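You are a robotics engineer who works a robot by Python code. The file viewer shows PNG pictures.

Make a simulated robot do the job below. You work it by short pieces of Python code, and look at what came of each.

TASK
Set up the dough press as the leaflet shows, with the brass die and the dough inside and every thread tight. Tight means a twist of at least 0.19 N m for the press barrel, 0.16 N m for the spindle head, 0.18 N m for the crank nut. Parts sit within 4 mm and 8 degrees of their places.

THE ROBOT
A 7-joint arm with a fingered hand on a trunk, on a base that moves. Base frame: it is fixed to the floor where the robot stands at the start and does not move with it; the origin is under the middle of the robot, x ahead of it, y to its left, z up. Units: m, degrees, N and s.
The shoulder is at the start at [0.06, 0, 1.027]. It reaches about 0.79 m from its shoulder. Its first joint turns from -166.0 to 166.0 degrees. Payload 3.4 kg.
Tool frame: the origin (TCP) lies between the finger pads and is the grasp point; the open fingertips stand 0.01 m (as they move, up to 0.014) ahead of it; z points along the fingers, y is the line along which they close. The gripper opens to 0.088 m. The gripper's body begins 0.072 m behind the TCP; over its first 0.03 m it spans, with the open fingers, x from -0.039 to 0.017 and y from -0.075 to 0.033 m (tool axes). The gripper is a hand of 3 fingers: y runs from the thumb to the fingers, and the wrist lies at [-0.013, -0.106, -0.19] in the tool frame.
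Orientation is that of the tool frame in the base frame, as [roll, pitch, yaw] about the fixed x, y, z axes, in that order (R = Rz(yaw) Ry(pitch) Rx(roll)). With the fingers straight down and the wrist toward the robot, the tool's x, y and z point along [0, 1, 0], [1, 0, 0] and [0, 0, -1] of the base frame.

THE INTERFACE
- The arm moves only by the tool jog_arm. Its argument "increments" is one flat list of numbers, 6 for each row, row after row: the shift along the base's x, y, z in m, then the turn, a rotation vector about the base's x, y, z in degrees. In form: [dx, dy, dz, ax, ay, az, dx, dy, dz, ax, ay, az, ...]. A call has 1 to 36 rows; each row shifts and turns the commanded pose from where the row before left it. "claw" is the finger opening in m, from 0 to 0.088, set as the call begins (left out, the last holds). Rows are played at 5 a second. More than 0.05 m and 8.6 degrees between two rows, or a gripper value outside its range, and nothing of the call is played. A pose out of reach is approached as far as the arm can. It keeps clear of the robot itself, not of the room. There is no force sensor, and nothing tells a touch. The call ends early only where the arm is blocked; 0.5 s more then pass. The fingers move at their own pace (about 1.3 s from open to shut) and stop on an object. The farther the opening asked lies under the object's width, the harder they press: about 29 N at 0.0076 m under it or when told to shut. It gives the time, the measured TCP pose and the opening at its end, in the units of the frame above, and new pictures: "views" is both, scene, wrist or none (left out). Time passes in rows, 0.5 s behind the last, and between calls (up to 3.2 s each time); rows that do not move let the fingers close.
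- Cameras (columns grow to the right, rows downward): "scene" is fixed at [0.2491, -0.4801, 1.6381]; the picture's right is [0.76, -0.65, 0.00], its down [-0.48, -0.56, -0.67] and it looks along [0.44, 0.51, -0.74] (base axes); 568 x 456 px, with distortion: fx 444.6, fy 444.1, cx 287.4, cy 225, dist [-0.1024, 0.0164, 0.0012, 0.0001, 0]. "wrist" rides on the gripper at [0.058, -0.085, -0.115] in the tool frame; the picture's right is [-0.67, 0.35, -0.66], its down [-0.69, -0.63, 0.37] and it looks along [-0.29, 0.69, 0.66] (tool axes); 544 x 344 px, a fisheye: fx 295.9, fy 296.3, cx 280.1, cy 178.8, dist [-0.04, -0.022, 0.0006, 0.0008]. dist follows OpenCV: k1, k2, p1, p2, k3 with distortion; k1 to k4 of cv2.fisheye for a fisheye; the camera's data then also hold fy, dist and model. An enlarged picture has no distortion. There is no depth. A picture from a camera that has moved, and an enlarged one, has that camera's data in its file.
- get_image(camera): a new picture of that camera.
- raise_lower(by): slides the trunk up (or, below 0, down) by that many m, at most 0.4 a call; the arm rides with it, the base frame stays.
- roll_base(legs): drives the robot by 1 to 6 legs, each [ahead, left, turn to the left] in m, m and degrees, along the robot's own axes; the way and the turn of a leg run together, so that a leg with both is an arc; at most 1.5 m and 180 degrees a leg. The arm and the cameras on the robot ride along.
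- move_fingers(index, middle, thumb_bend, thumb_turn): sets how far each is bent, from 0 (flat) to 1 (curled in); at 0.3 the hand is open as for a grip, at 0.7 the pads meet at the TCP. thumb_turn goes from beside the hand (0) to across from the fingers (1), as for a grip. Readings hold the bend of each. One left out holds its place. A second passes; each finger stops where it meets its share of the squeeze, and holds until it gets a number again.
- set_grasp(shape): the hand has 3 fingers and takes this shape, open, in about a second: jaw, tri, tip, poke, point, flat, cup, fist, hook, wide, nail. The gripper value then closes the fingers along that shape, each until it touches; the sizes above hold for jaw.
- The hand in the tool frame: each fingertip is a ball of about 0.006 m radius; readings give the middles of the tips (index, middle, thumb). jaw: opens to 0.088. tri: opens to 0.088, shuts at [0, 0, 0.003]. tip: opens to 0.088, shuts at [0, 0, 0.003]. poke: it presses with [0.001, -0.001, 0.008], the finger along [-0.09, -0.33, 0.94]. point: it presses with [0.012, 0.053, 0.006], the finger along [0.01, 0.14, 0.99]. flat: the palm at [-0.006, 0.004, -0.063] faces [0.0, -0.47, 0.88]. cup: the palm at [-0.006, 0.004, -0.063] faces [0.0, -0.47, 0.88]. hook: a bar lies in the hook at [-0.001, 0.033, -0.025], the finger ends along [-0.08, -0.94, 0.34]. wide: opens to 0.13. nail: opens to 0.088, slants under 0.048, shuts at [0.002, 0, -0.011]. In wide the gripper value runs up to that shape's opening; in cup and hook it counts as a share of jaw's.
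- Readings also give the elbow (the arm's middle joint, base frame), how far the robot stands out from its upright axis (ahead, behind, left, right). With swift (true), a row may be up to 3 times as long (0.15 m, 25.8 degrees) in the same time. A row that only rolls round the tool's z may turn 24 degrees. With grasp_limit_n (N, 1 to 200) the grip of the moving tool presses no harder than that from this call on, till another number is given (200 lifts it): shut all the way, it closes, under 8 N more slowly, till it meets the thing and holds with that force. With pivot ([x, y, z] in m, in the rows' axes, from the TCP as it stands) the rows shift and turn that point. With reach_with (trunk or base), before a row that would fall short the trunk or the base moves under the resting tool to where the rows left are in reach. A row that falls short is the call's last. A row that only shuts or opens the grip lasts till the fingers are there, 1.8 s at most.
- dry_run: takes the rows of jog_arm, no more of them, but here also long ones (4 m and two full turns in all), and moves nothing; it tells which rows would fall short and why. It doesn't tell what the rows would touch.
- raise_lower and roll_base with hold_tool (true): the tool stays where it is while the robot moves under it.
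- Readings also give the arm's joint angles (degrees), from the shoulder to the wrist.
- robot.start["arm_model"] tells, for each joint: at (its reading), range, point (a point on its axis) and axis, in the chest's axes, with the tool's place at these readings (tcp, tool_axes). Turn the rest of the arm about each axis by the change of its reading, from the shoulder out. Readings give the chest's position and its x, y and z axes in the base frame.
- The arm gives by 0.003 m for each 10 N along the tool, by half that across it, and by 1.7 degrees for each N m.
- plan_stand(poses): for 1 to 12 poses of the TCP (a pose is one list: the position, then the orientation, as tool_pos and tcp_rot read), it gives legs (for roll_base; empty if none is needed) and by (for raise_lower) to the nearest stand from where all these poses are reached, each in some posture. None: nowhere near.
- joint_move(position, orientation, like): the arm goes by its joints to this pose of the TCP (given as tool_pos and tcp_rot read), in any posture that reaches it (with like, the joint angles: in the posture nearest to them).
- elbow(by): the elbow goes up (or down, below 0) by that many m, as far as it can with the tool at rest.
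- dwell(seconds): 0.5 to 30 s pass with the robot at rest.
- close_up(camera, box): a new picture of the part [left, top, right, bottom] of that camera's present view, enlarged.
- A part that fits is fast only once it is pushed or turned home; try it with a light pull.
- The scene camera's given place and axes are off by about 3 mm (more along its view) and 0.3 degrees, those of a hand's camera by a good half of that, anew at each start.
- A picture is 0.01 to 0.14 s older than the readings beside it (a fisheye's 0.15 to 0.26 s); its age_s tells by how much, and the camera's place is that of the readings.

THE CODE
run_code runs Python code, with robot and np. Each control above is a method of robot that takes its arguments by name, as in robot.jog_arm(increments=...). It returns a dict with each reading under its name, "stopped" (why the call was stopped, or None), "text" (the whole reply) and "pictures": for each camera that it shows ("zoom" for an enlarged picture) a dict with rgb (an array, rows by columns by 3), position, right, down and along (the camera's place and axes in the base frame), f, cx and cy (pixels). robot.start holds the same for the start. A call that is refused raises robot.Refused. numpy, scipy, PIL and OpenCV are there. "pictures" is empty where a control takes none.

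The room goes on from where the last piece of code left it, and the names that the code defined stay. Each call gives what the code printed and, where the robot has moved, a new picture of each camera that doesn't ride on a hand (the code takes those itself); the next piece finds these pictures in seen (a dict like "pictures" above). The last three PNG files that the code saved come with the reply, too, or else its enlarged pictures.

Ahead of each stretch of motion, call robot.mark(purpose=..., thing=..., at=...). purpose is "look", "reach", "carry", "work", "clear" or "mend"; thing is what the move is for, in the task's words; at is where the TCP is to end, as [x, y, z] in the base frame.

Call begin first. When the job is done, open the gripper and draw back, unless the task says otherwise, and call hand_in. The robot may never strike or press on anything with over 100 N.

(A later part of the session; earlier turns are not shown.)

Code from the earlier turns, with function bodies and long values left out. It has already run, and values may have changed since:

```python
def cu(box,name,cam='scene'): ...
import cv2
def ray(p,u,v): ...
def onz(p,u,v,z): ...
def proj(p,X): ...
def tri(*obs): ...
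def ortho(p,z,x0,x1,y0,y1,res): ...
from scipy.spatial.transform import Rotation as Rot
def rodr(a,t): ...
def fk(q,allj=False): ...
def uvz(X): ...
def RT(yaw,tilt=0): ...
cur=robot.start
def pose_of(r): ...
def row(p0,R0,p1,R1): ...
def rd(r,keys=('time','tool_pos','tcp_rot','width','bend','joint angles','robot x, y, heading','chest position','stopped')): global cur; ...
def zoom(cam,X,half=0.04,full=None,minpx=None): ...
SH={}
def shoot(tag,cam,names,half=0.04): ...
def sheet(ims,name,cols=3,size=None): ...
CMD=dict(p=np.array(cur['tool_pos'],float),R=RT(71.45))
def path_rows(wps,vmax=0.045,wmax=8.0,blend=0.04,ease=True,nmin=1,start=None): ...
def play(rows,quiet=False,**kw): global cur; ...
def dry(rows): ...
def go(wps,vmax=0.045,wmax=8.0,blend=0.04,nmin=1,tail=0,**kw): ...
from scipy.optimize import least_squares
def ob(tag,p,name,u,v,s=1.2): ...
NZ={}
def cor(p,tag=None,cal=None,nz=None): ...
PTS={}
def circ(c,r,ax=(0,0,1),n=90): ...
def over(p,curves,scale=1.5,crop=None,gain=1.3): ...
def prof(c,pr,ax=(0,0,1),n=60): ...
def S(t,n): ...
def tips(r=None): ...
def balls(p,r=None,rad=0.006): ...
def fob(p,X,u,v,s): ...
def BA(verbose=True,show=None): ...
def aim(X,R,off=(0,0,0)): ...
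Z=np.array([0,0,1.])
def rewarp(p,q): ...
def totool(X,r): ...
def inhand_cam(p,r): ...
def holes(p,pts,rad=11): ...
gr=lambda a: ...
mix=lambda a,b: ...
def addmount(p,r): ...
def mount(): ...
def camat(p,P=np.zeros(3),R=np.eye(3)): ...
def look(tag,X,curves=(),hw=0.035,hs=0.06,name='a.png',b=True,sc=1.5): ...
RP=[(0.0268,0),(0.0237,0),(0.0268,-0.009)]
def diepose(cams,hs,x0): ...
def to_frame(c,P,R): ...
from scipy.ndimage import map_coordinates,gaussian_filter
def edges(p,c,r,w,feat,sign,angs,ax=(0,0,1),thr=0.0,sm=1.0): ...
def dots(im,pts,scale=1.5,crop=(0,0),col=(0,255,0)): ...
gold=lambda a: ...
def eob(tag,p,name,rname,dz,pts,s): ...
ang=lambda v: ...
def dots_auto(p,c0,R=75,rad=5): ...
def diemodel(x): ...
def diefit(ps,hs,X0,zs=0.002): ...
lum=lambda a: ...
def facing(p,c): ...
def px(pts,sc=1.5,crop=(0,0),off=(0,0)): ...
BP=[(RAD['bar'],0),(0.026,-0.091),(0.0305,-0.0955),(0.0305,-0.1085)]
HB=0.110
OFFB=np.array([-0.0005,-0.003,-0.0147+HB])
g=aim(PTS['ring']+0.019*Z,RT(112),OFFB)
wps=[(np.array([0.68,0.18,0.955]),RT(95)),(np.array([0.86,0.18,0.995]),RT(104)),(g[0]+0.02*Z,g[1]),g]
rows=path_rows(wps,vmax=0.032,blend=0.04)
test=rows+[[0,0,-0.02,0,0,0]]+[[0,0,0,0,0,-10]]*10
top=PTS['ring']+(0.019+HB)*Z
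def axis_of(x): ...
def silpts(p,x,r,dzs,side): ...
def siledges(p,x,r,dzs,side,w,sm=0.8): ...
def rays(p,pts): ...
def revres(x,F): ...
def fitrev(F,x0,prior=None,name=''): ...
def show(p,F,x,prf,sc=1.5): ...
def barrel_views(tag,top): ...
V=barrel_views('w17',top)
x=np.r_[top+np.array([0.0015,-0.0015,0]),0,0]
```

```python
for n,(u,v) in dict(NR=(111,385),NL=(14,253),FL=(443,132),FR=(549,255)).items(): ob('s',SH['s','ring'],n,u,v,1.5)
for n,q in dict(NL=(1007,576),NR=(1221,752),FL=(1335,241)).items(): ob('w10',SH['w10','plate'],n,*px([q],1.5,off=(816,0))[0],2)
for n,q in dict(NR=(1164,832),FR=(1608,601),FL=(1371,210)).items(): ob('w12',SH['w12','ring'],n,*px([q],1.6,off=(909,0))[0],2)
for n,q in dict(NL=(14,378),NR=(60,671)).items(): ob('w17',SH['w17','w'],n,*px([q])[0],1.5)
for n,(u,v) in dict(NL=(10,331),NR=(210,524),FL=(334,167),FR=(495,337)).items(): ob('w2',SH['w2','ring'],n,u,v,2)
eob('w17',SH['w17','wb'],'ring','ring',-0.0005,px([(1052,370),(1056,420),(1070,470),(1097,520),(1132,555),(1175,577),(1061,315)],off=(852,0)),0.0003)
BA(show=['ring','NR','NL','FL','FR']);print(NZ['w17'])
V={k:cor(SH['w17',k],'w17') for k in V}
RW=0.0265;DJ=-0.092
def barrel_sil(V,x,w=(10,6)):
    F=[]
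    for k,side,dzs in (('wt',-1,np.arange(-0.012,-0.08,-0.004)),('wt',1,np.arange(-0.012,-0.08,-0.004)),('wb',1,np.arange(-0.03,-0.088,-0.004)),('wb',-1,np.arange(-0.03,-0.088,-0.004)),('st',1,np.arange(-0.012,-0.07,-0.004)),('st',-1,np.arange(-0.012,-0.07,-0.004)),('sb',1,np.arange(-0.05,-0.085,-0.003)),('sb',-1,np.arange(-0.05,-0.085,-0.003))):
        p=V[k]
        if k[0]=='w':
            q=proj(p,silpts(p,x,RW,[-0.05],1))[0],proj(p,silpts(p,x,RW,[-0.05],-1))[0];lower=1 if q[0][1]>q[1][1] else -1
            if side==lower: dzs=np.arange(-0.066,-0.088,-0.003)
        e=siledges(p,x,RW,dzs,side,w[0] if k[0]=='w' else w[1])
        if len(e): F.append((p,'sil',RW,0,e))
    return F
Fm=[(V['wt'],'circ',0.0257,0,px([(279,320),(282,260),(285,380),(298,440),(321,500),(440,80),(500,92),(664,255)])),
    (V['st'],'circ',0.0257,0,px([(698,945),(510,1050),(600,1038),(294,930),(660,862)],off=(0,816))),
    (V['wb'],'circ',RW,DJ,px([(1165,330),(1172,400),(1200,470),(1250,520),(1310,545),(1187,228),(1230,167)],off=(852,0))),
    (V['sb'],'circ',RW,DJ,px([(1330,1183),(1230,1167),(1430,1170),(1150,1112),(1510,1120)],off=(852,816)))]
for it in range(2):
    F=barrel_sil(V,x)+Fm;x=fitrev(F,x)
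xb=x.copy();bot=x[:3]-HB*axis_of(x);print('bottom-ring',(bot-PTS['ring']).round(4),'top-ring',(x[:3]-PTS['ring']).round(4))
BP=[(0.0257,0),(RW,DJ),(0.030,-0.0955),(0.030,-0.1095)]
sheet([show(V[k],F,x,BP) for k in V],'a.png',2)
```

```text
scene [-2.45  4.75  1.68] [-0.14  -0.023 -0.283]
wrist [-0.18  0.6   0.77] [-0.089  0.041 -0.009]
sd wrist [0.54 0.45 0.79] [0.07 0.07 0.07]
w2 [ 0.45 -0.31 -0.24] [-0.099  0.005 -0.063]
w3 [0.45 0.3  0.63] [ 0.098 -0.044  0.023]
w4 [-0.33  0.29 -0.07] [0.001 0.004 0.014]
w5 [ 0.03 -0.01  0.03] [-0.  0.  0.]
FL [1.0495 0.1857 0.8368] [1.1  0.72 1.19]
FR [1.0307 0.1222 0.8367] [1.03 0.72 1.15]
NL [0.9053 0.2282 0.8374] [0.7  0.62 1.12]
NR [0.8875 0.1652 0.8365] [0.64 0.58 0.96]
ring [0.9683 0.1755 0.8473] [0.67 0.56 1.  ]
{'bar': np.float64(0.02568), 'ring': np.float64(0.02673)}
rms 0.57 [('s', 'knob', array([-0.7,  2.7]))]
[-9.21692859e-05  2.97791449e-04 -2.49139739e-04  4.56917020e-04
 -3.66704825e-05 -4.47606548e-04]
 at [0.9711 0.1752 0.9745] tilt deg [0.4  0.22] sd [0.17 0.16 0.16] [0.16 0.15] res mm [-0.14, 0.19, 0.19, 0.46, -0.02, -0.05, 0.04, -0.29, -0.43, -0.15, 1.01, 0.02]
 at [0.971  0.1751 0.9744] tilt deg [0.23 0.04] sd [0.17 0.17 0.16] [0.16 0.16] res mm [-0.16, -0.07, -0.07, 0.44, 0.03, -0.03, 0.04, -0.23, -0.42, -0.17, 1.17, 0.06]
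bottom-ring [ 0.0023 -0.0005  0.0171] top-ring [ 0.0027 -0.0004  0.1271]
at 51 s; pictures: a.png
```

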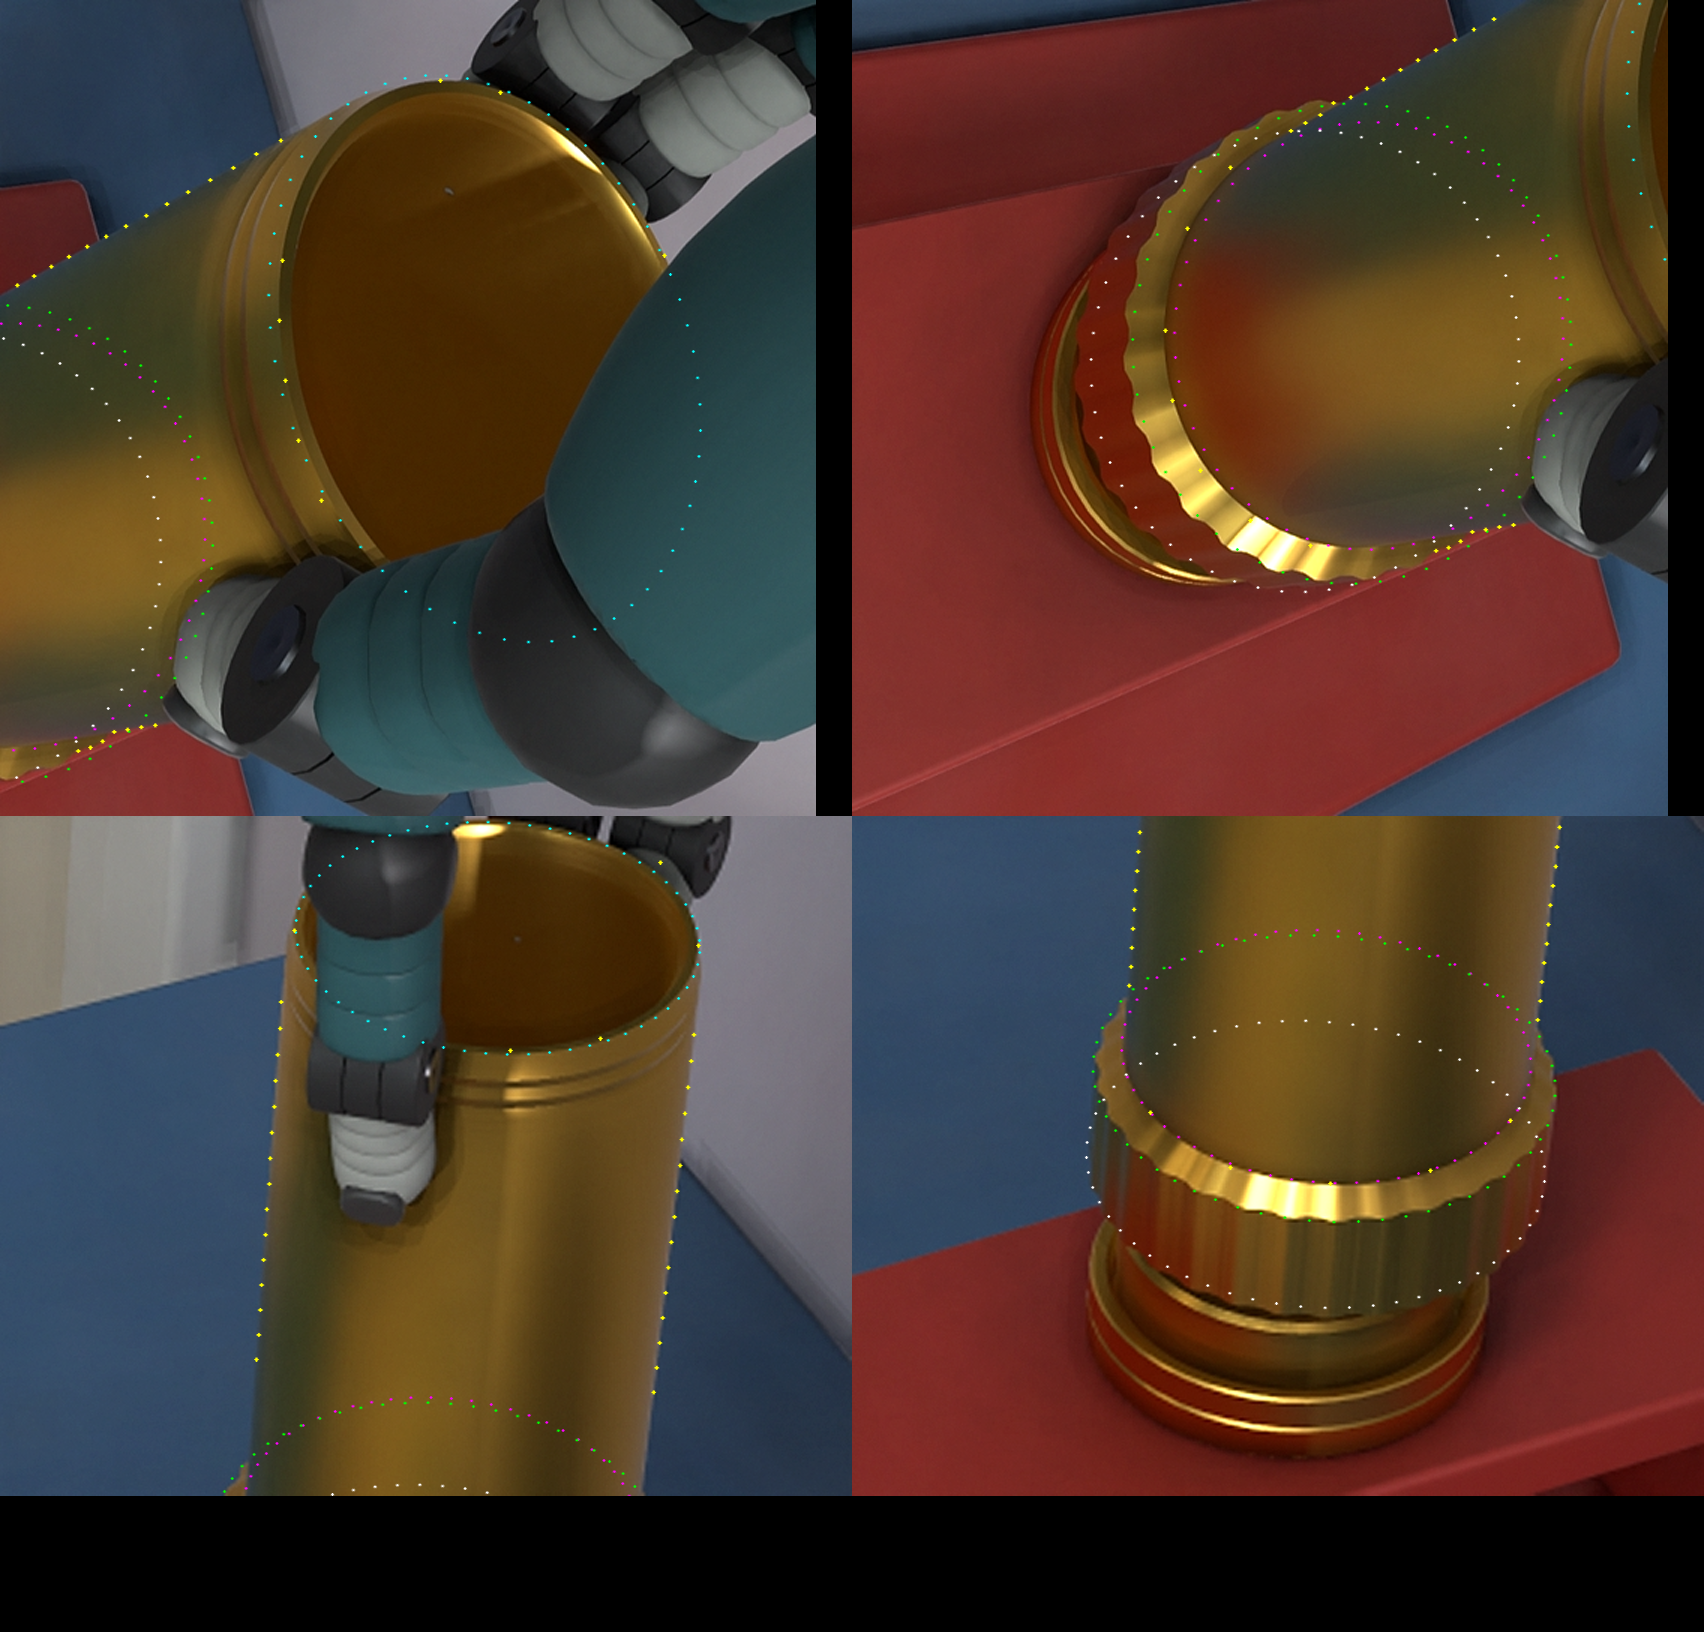

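```python
Fs=[f for f in barrel_sil(V,x) if not (len(f[4])<=8 and f[0]['position'][2]<1.5)]
for DJ_ in (-0.092,-0.093,-0.094):
    F=Fs+[(p,k,r,DJ_ if dz<-0.05 else dz,pts) for p,k,r,dz,pts in Fm];x=fitrev(F,x,name=str(DJ_))
    print('   bottom-ring',(x[:3]+(DJ_-0.018)*axis_of(x)-PTS['ring']).round(4))
# on-table check of the junction height
x12=np.r_[PTS['barrel'],0,0]
pw=cor(SH['w12','w'],'w12');ps=cor(SH['w12','s'])
for DJ_ in (-0.091,-0.092,-0.093,-0.094):
    print(DJ_,[np.round(e*1e3,2) for e in revres(x12,[(pw,'circ',RW,DJ_,px([(178,410),(190,460),(235,513),(185,360)])),(ps,'circ',RW,DJ_,px([(1315,605),(1260,596),(1370,597)],off=(852,0)))])])
```

```text
-0.092 at [0.9708 0.1748 0.9743] tilt deg [-0.13 -0.36] sd [0.17 0.16 0.19] [0.18 0.18] res mm [-0.15, 0.25, -0.02, -0.02, 0.01, -0.24, -0.27, -0.2, 1.3, 0.16]
   bottom-ring [0.0028 0.     0.017 ]
-0.093 at [0.9704 0.1745 0.975 ] tilt deg [-0.57 -0.68] sd [0.15 0.13 0.16] [0.15 0.14] res mm [-0.11, 0.16, -0.01, -0.03, 0.0, -0.21, -0.29, -0.22, 1.34, 0.02]
   bottom-ring [0.0033 0.0004 0.0167]
-0.094 at [0.9701 0.1743 0.9758] tilt deg [-0.94 -0.9 ] sd [0.14 0.11 0.17] [0.14 0.12] res mm [-0.07, 0.12, 0.01, -0.05, -0.01, -0.18, -0.37, -0.2, 1.47, 0.01]
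   bottom-ring [0.0037 0.0006 0.0165]
-0.091 [array([ 0.23, -0.4 , -0.68,  0.99]), array([0.49, 0.67, 1.02])]
-0.092 [array([-0.08, -0.72, -0.92,  0.76]), array([-0.17,  0.1 ,  0.38])]
-0.093 [array([-0.39, -1.04, -1.15,  0.53]), array([-0.83, -0.47, -0.26])]
-0.094 [array([-0.69, -1.36, -1.38,  0.3 ]), array([-1.49, -1.04, -0.9 ])]
at 51 s; pictures: none, as the robot has not moved
```

```python
p1=CMD['p']+np.array([-0.0025,0.0003,-0.006]);p2=p1-0.0145*Z
robot.mark(purpose='carry',thing='press barrel',at=[float(v) for v in p2])
go([(p1,CMD['R']),(p2,CMD['R'])],vmax=0.005,blend=0.002)
def barrel_state(tag,x,manual=False):
    full=robot.get_image(camera='wrist')['pictures']['wrist'];SH[tag,'full']=full;SH[tag,'r']=dict(cur);SH[tag,'cmd']=(CMD['p'].copy(),CMD['R'].copy());addmount(full,cur)
    mp,mR=mount();print('   cam-cmd mm',((full['position']-CMD['R']@mp-CMD['p'])*1000).round(1))
    V=barrel_views(tag,x[:3])
    sheet([over(V[k],prof(x[:3],BP,axis_of(x))+prof(PTS['ring'],RP[::2])) for k in V],'a.png',2);return V
BP=[(0.0257,0),(RW,-0.092),(0.030,-0.0955),(0.030,-0.111)]
x=np.r_[PTS['ring'][:2],0.9745-0.0205,0,0]
V=barrel_state('w18',x)
```

```text
{'time': 52.4, 'tool_pos': [0.9705, 0.1758, 0.9432], 'tcp_rot': [179.9, 0.0, 111.9], 'width': 0.0439, 'bend': [0.5, 0.5, 0.5, 1.0], 'fingertips': [[0.0057, 0.0277, 0.0034], [-0.0089, 0.0278, 0.0018], [0.0001, -0.0296, 0.0025]], 'joint angles': [8.8, 60.8, 6.7, 50.6, 29.3, 46.1, -63.7], 'stopped': None}
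   meas-cmd mm [ 3.3 -1.7  3. ] deg [ 0.04 -0.09 -0.1 ] w 0.0439 t 52.4
   cam-cmd mm [ 2.4 -1.3  2.4]
at 52 s; pictures: scene, a.png
```

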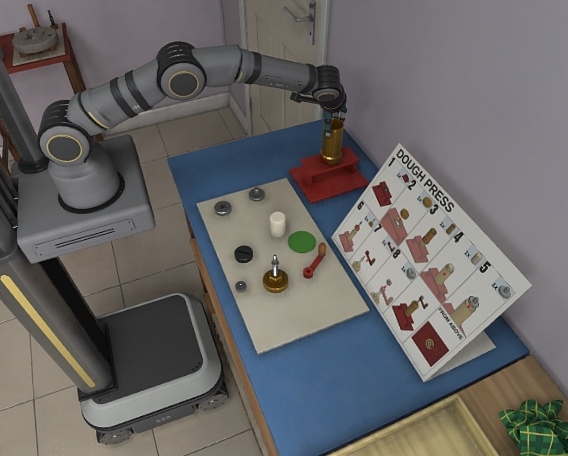

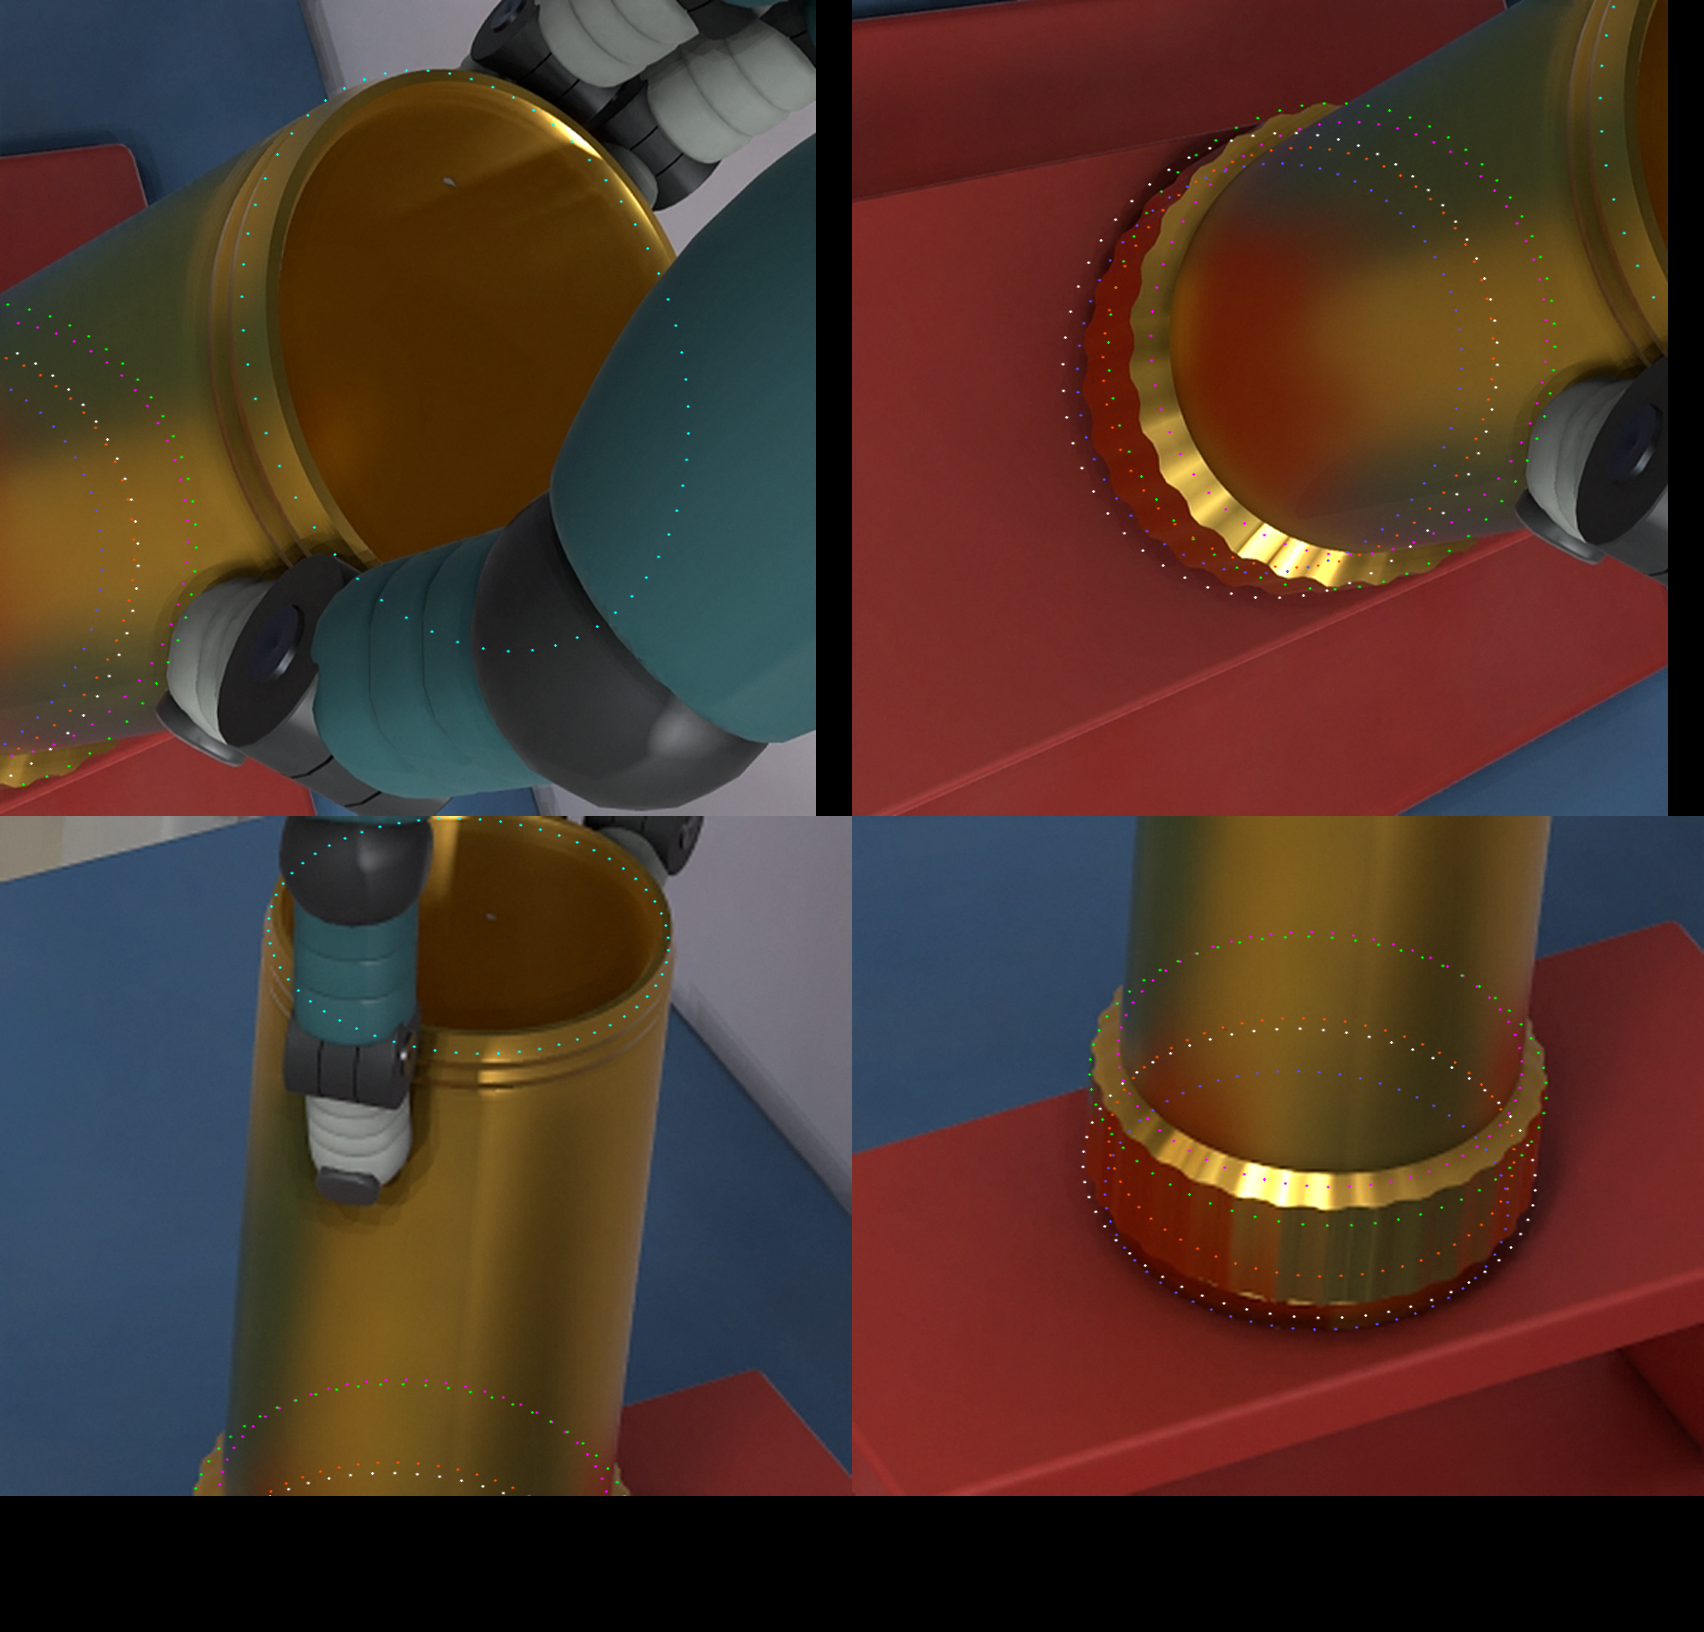

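```python
AXY=PTS['ring'][:2].copy()
fs=robot.get_image(camera='scene')['pictures']['scene']
def boxat(X,half):
    c=proj(fs,X)[0];h=fs['f']*half/np.linalg.norm(X-fs['position']);return [int(round(b)) for b in (c[0]-h,c[1]-h,c[0]+h,c[1]+h)]
BOX_C=boxat(PTS['ring']+0.012*Z,0.04);BOX_S=boxat(PTS['ring']-0.03*Z,0.125)
def sz(box): return cor(robot.close_up(camera='scene',box=box)['pictures']['zoom'])
REF_S=sz(BOX_S)
def circ_height(p,z0,r,angs,feat,sign,w=7):
    e=edges(p,np.r_[AXY,z0],r,w,feat,sign,angs,sm=0.8)
    s=least_squares(lambda z:revres(np.r_[AXY,z,0,0],[(p,'circ',r,0,e)])[0]/1e-4,[z0],loss='cauchy',x_scale=1e-3);return s.x[0],e
def stand_shift(p=None):
    p=sz(BOX_S) if p is None else p;out=[];A=gr(REF_S['rgb']).astype(np.float32);B=gr(p['rgb']).astype(np.float32)
    for n in ('NL','NR','FR'):
        u,v=proj(REF_S,PTS[n])[0].round().astype(int);h=16
        T=REF_S['rgb'][v-h:v+h,u-h:u+h];x0,y0=max(u-50,0),max(v-50,0);res=cv2.matchTemplate(p['rgb'][y0:v+50,x0:u+50],T,cv2.TM_CCOEFF_NORMED);_,m,_,(i,j)=cv2.minMaxLoc(res)
        def sub(a,b,c): return 0.5*(a-c)/(a-2*b+c)
        try: di=sub(*res[j,i-1:i+2]);dj=sub(*res[j-1:j+2,i])
        except Exception: di=dj=0
        d=onz(p,x0+i+di+h,y0+j+dj+h,0.837)-onz(p,u,v,0.837);out.append(d[:2]*1000)
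    out=np.array(out);L=(PTS['FR']-PTS['NL'])[:2]*1000;d=out[2]-out[0]
    print('   stand corners mm',out.round(2).tolist(),'turn deg',np.degrees((L[0]*d[1]-L[1]*d[0])/(L@L)).round(2));return p
ZJ=[0.9567-0.092]
def gauge_b(name='a.png'):
    p=sz(BOX_C);z=ZJ[-1]
    for it in range(2): z,e=circ_height(p,z,RW,np.arange(-170,-100,2.5),lum,1)
    ZJ.append(z);print('   junction z %.5f (change %.2f mm) barrel top %.4f'%(z,(z-ZJ[-2])*1e3,z+0.092))
    q=stand_shift();sheet([dots(over(p,[]),e),over(q,[])],name,2);return p
pc0=gauge_b()
def yaw_of(R): return np.degrees(np.arctan2(R[1,0],R[0,0]))
def turn_rows(deg,piv_tool=(0,0,0),dz=0,step=8.4,shift=(0,0,0)):
    n=int(np.ceil(abs(deg)/step));w=np.ones(n)
    if n>=4: n+=1;w=np.ones(n);w[0]=w[-1]=0.5
    S_=np.cumsum(w)/w.sum();c=CMD['p']+CMD['R']@np.array(piv_tool,float);rows=[];pp,Rp=CMD['p'],CMD['R']
    for s in S_:
        R=Rot.from_euler('z',deg*s,degrees=True).as_matrix()@CMD['R'];p=c-R@np.array(piv_tool,float)+s*(dz*Z+np.array(shift));rows.append(row(pp,Rp,p,R));pp,Rp=p,R
    return rows
robot.mark(purpose='work',thing='press barrel',at=[float(v) for v in CMD['p']])
play(turn_rows(-45,(0,-0.0015,0),dz=-0.0004))
pc1=gauge_b('b.png')
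```

```text
junction z 0.86407 (change -0.63 mm) barrel top 0.9561
   stand corners mm [[0.01, -0.01], [-0.01, -0.03], [0.01, 0.01]] turn deg 0.01
{'time': 54.5, 'tool_pos': [0.9693, 0.1758, 0.9426], 'tcp_rot': [180.0, 0.0, 66.8], 'width': 0.044, 'bend': [0.49, 0.5, 0.52, 1.0], 'fingertips': [[0.0057, 0.0284, 0.0046], [-0.0093, 0.0287, 0.0029], [0.0008, -0.0302, 0.0033]], 'joint angles': [-16.1, 52.6, -23.1, 69.1, 26.0, 25.4, -7.8], 'stopped': None}
   meas-cmd mm [ 2.1 -0.6  2.8] deg [-0.  -0.  -0.2] w 0.044 t 54.5
   junction z 0.86368 (change -0.39 mm) barrel top 0.9557
   stand corners mm [[-0.01, -0.0], [-0.02, -0.03], [0.06, 0.03]] turn deg 0.03
at 55 s; pictures: scene, a.png, b.png
```

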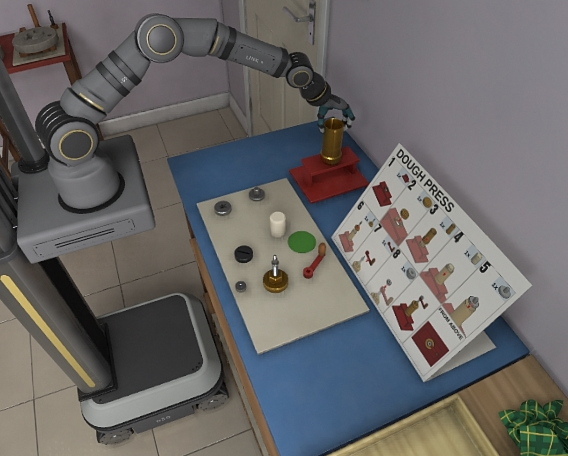

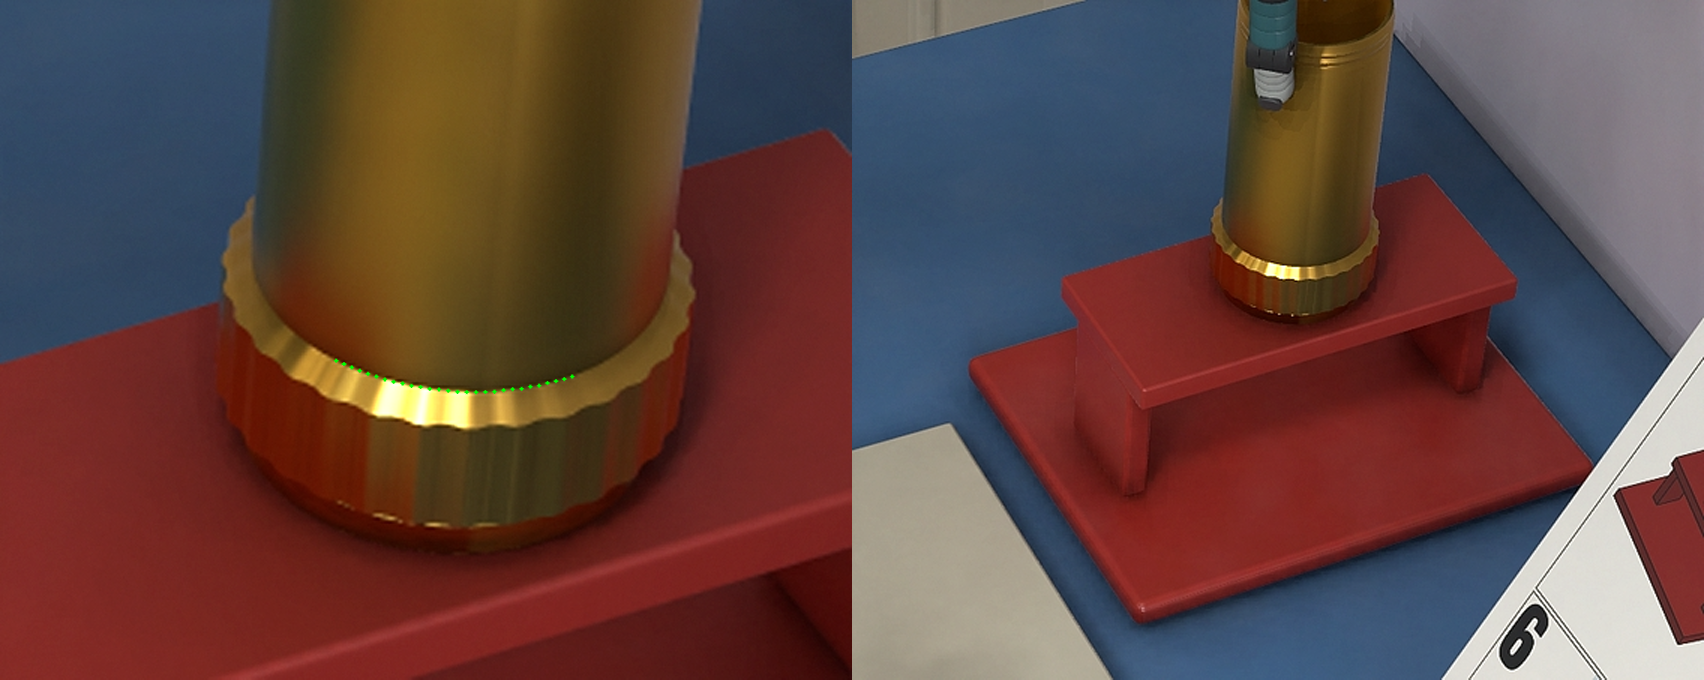

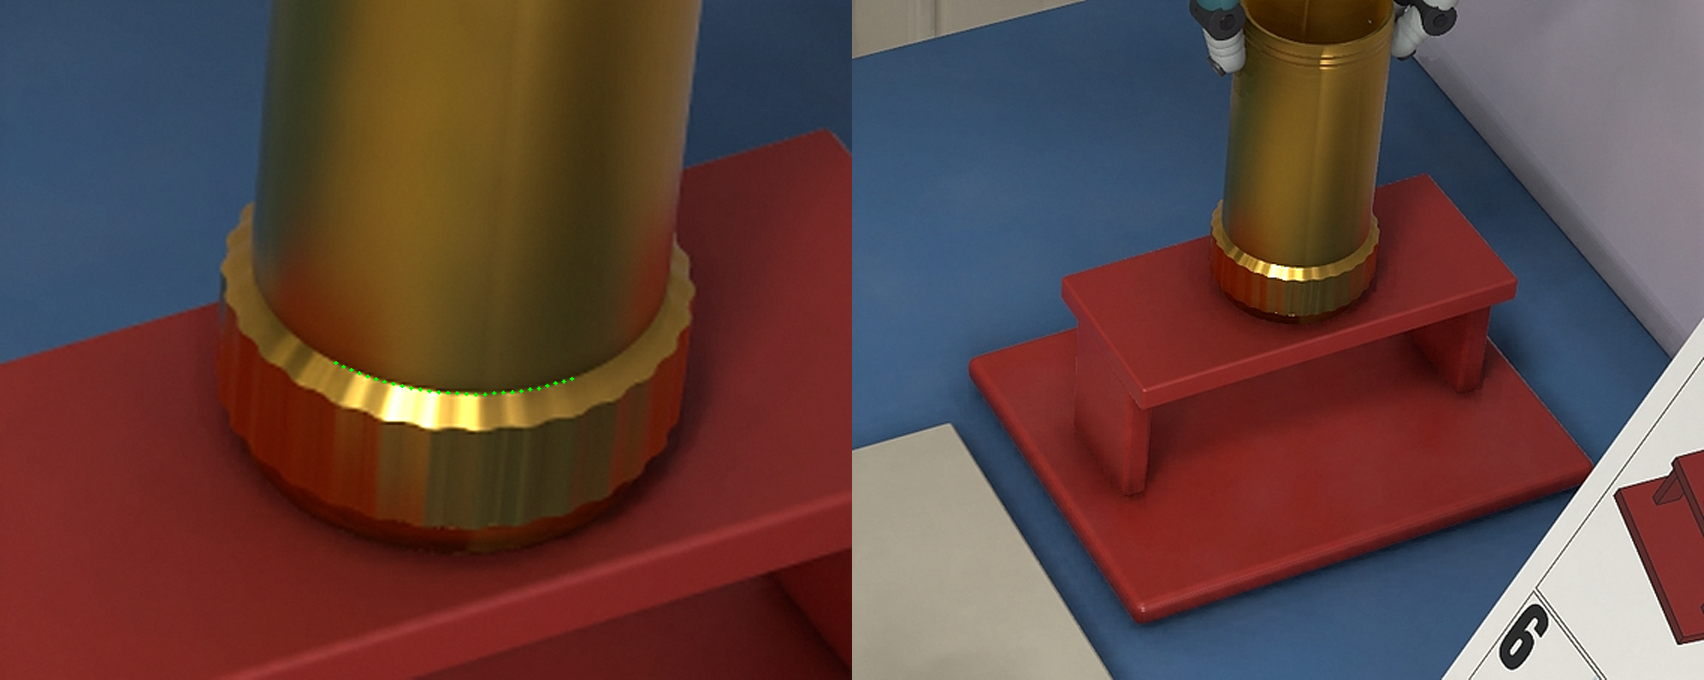

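```python
rows=turn_rows(-48,(0,-0.0015,0),dz=-0.0002);dry(rows)
play(rows)
pc1=gauge_b('b.png')
x=np.r_[AXY,ZJ[-1]+0.092,0,0]
look('w19',x[:3]-0.02*Z,prof(x[:3],BP),hw=0.05,hs=0.06)
```

```text
7 every row is in reach
{'time': 56.6, 'tool_pos': [0.9693, 0.1754, 0.9424], 'tcp_rot': [179.6, -0.4, 18.9], 'width': 0.0444, 'bend': [0.49, 0.5, 0.5, 0.99], 'fingertips': [[0.0057, 0.0284, 0.0046], [-0.0093, 0.0287, 0.0029], [0.0008, -0.0302, 0.0033]], 'joint angles': [-32.1, 72.4, -55.8, 48.8, 21.9, 54.2, 58.7], 'stopped': None}
   meas-cmd mm [ 3.  -0.2  2.8] deg [-0.25 -0.51 -0.1 ] w 0.0444 t 56.6
   junction z 0.86329 (change -0.39 mm) barrel top 0.9553
   stand corners mm [[-0.02, -0.0], [-0.01, -0.04], [-0.01, -0.01]] turn deg 0.0
   cam-cmd mm [2.6 0.1 2.6] [-0.25 -0.55 -0.04]
at 57 s; pictures: scene, b.png, a.png
```

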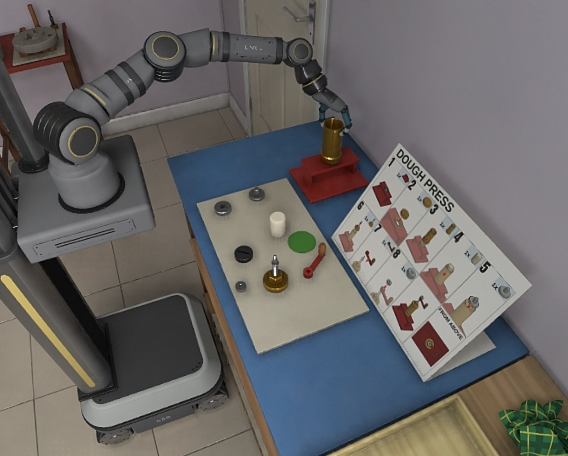

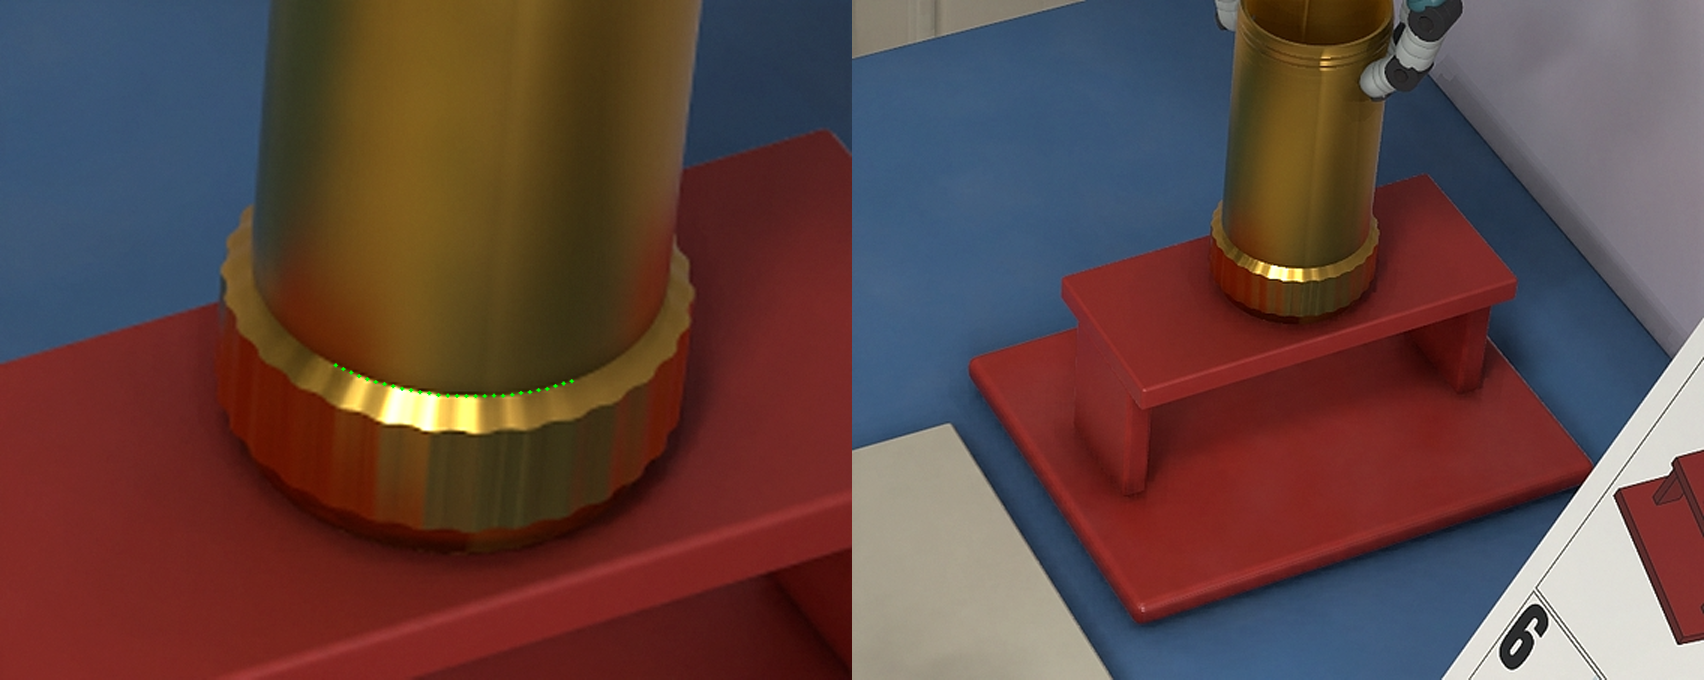

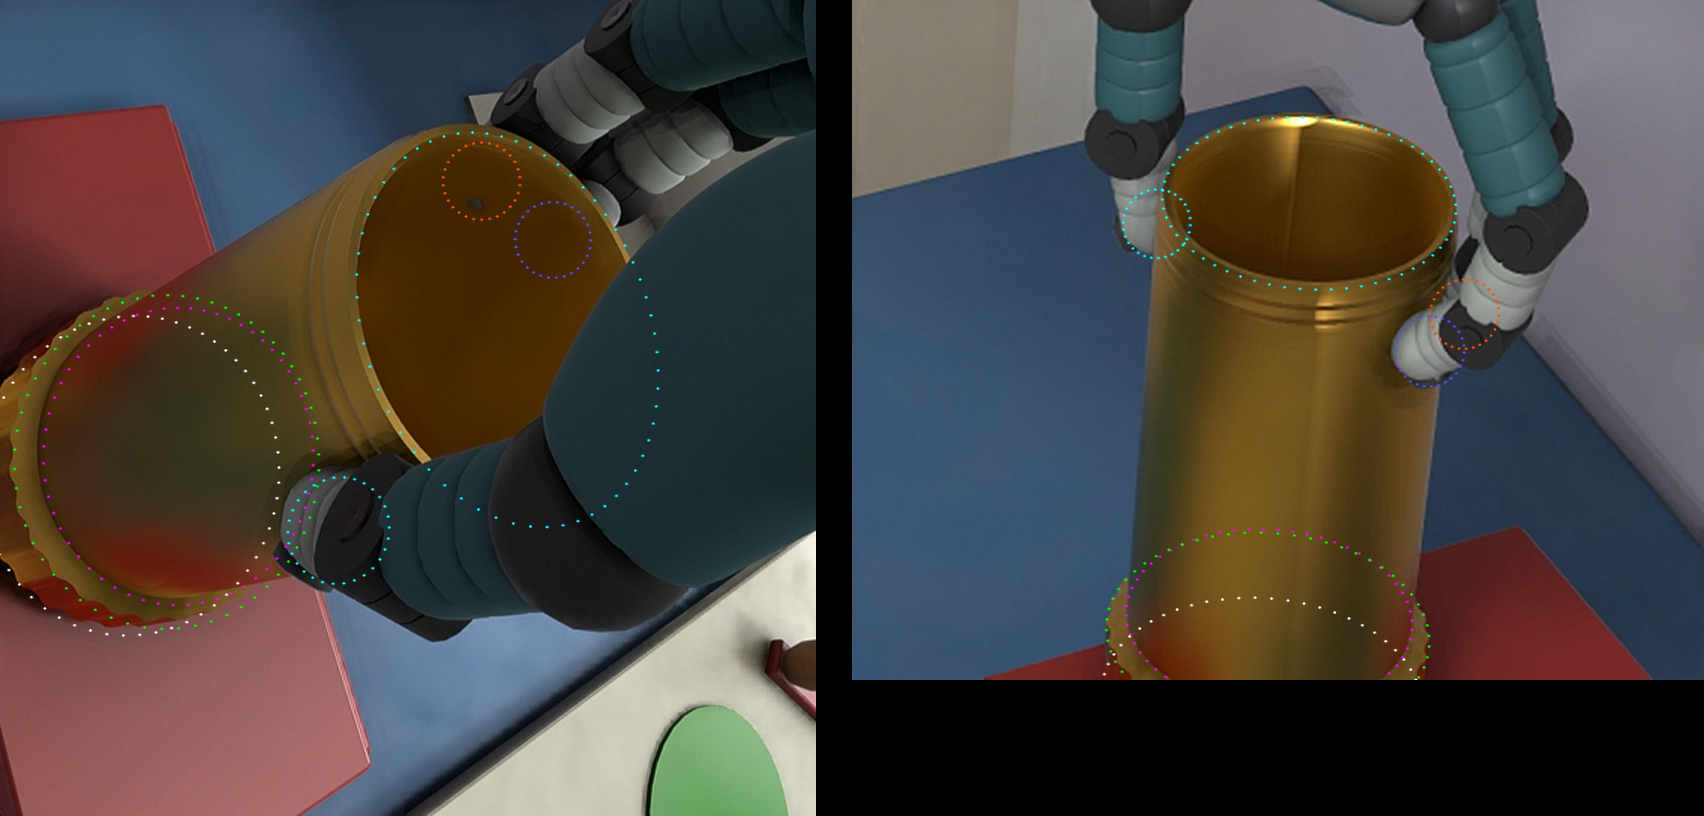

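```python
BIAS=np.array([0.0017,-0.0005,0.001])
def back_rows(yaw,p_end,fast=16):
    d=yaw-yaw_of(CMD['R']);sh=np.array(p_end)-CMD['p'];n=int(np.ceil((d-14)/fast))
    return [[0]*6,[*(sh*0.5),0,0,7]]+[[0,0,0,0,0,(d-14)/n]]*n+[[*(sh*0.5),0,0,7]]
def regrip(yaw,ztcp,w_open,w_shut,force,piv=(-0.0008,0,0)):
    p_end=np.r_[AXY,ztcp]-RT(yaw)@np.array(piv)-BIAS
    play(back_rows(yaw,p_end),claw=w_open,quiet=True)
    play([[0]*6],claw=w_shut,grasp_limit_n=force,quiet=True)
robot.mark(purpose='work',thing='press barrel',at=[float(AXY[0]),float(AXY[1]),0.94])
regrip(114,ZJ[-1]+0.092-0.0147,0.066,0.040,18)
gauge_b('a.png')
play(turn_rows(-96,(-0.0008,0,0),dz=-0.0008))
gauge_b('b.png');
```

```text
meas-cmd mm [ 1.5 -0.7  1.3] deg [-0.23 -0.21 -0.4 ] w 0.0683 t 59.9
   meas-cmd mm [ 2.6 -1.2  2.6] deg [-0.23 -0.21 -0.4 ] w 0.0445 t 61.4
   junction z 0.86329 (change -0.00 mm) barrel top 0.9553
   stand corners mm [[-0.01, -0.02], [-0.01, -0.02], [0.0, 0.01]] turn deg 0.01
{'time': 64.6, 'tool_pos': [0.971, 0.1759, 0.9407], 'tcp_rot': [179.9, -0.3, 18.0], 'width': 0.044, 'bend': [0.49, 0.49, 0.52, 0.99], 'fingertips': [[0.0062, 0.029, 0.0039], [-0.0097, 0.0295, 0.0025], [0.0008, -0.0283, 0.0037]], 'joint angles': [-31.2, 73.4, -55.7, 46.6, 21.9, 55.8, 60.0], 'stopped': None}
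   meas-cmd mm [ 3.7 -0.3  1.9] deg [-0.   -0.32 -0.  ] w 0.044 t 64.6
   junction z 0.86249 (change -0.81 mm) barrel top 0.9545
   stand corners mm [[-0.01, -0.0], [-0.03, -0.05], [-0.03, -0.04]] turn deg -0.01
at 65 s; pictures: scene, a.png, b.png
```

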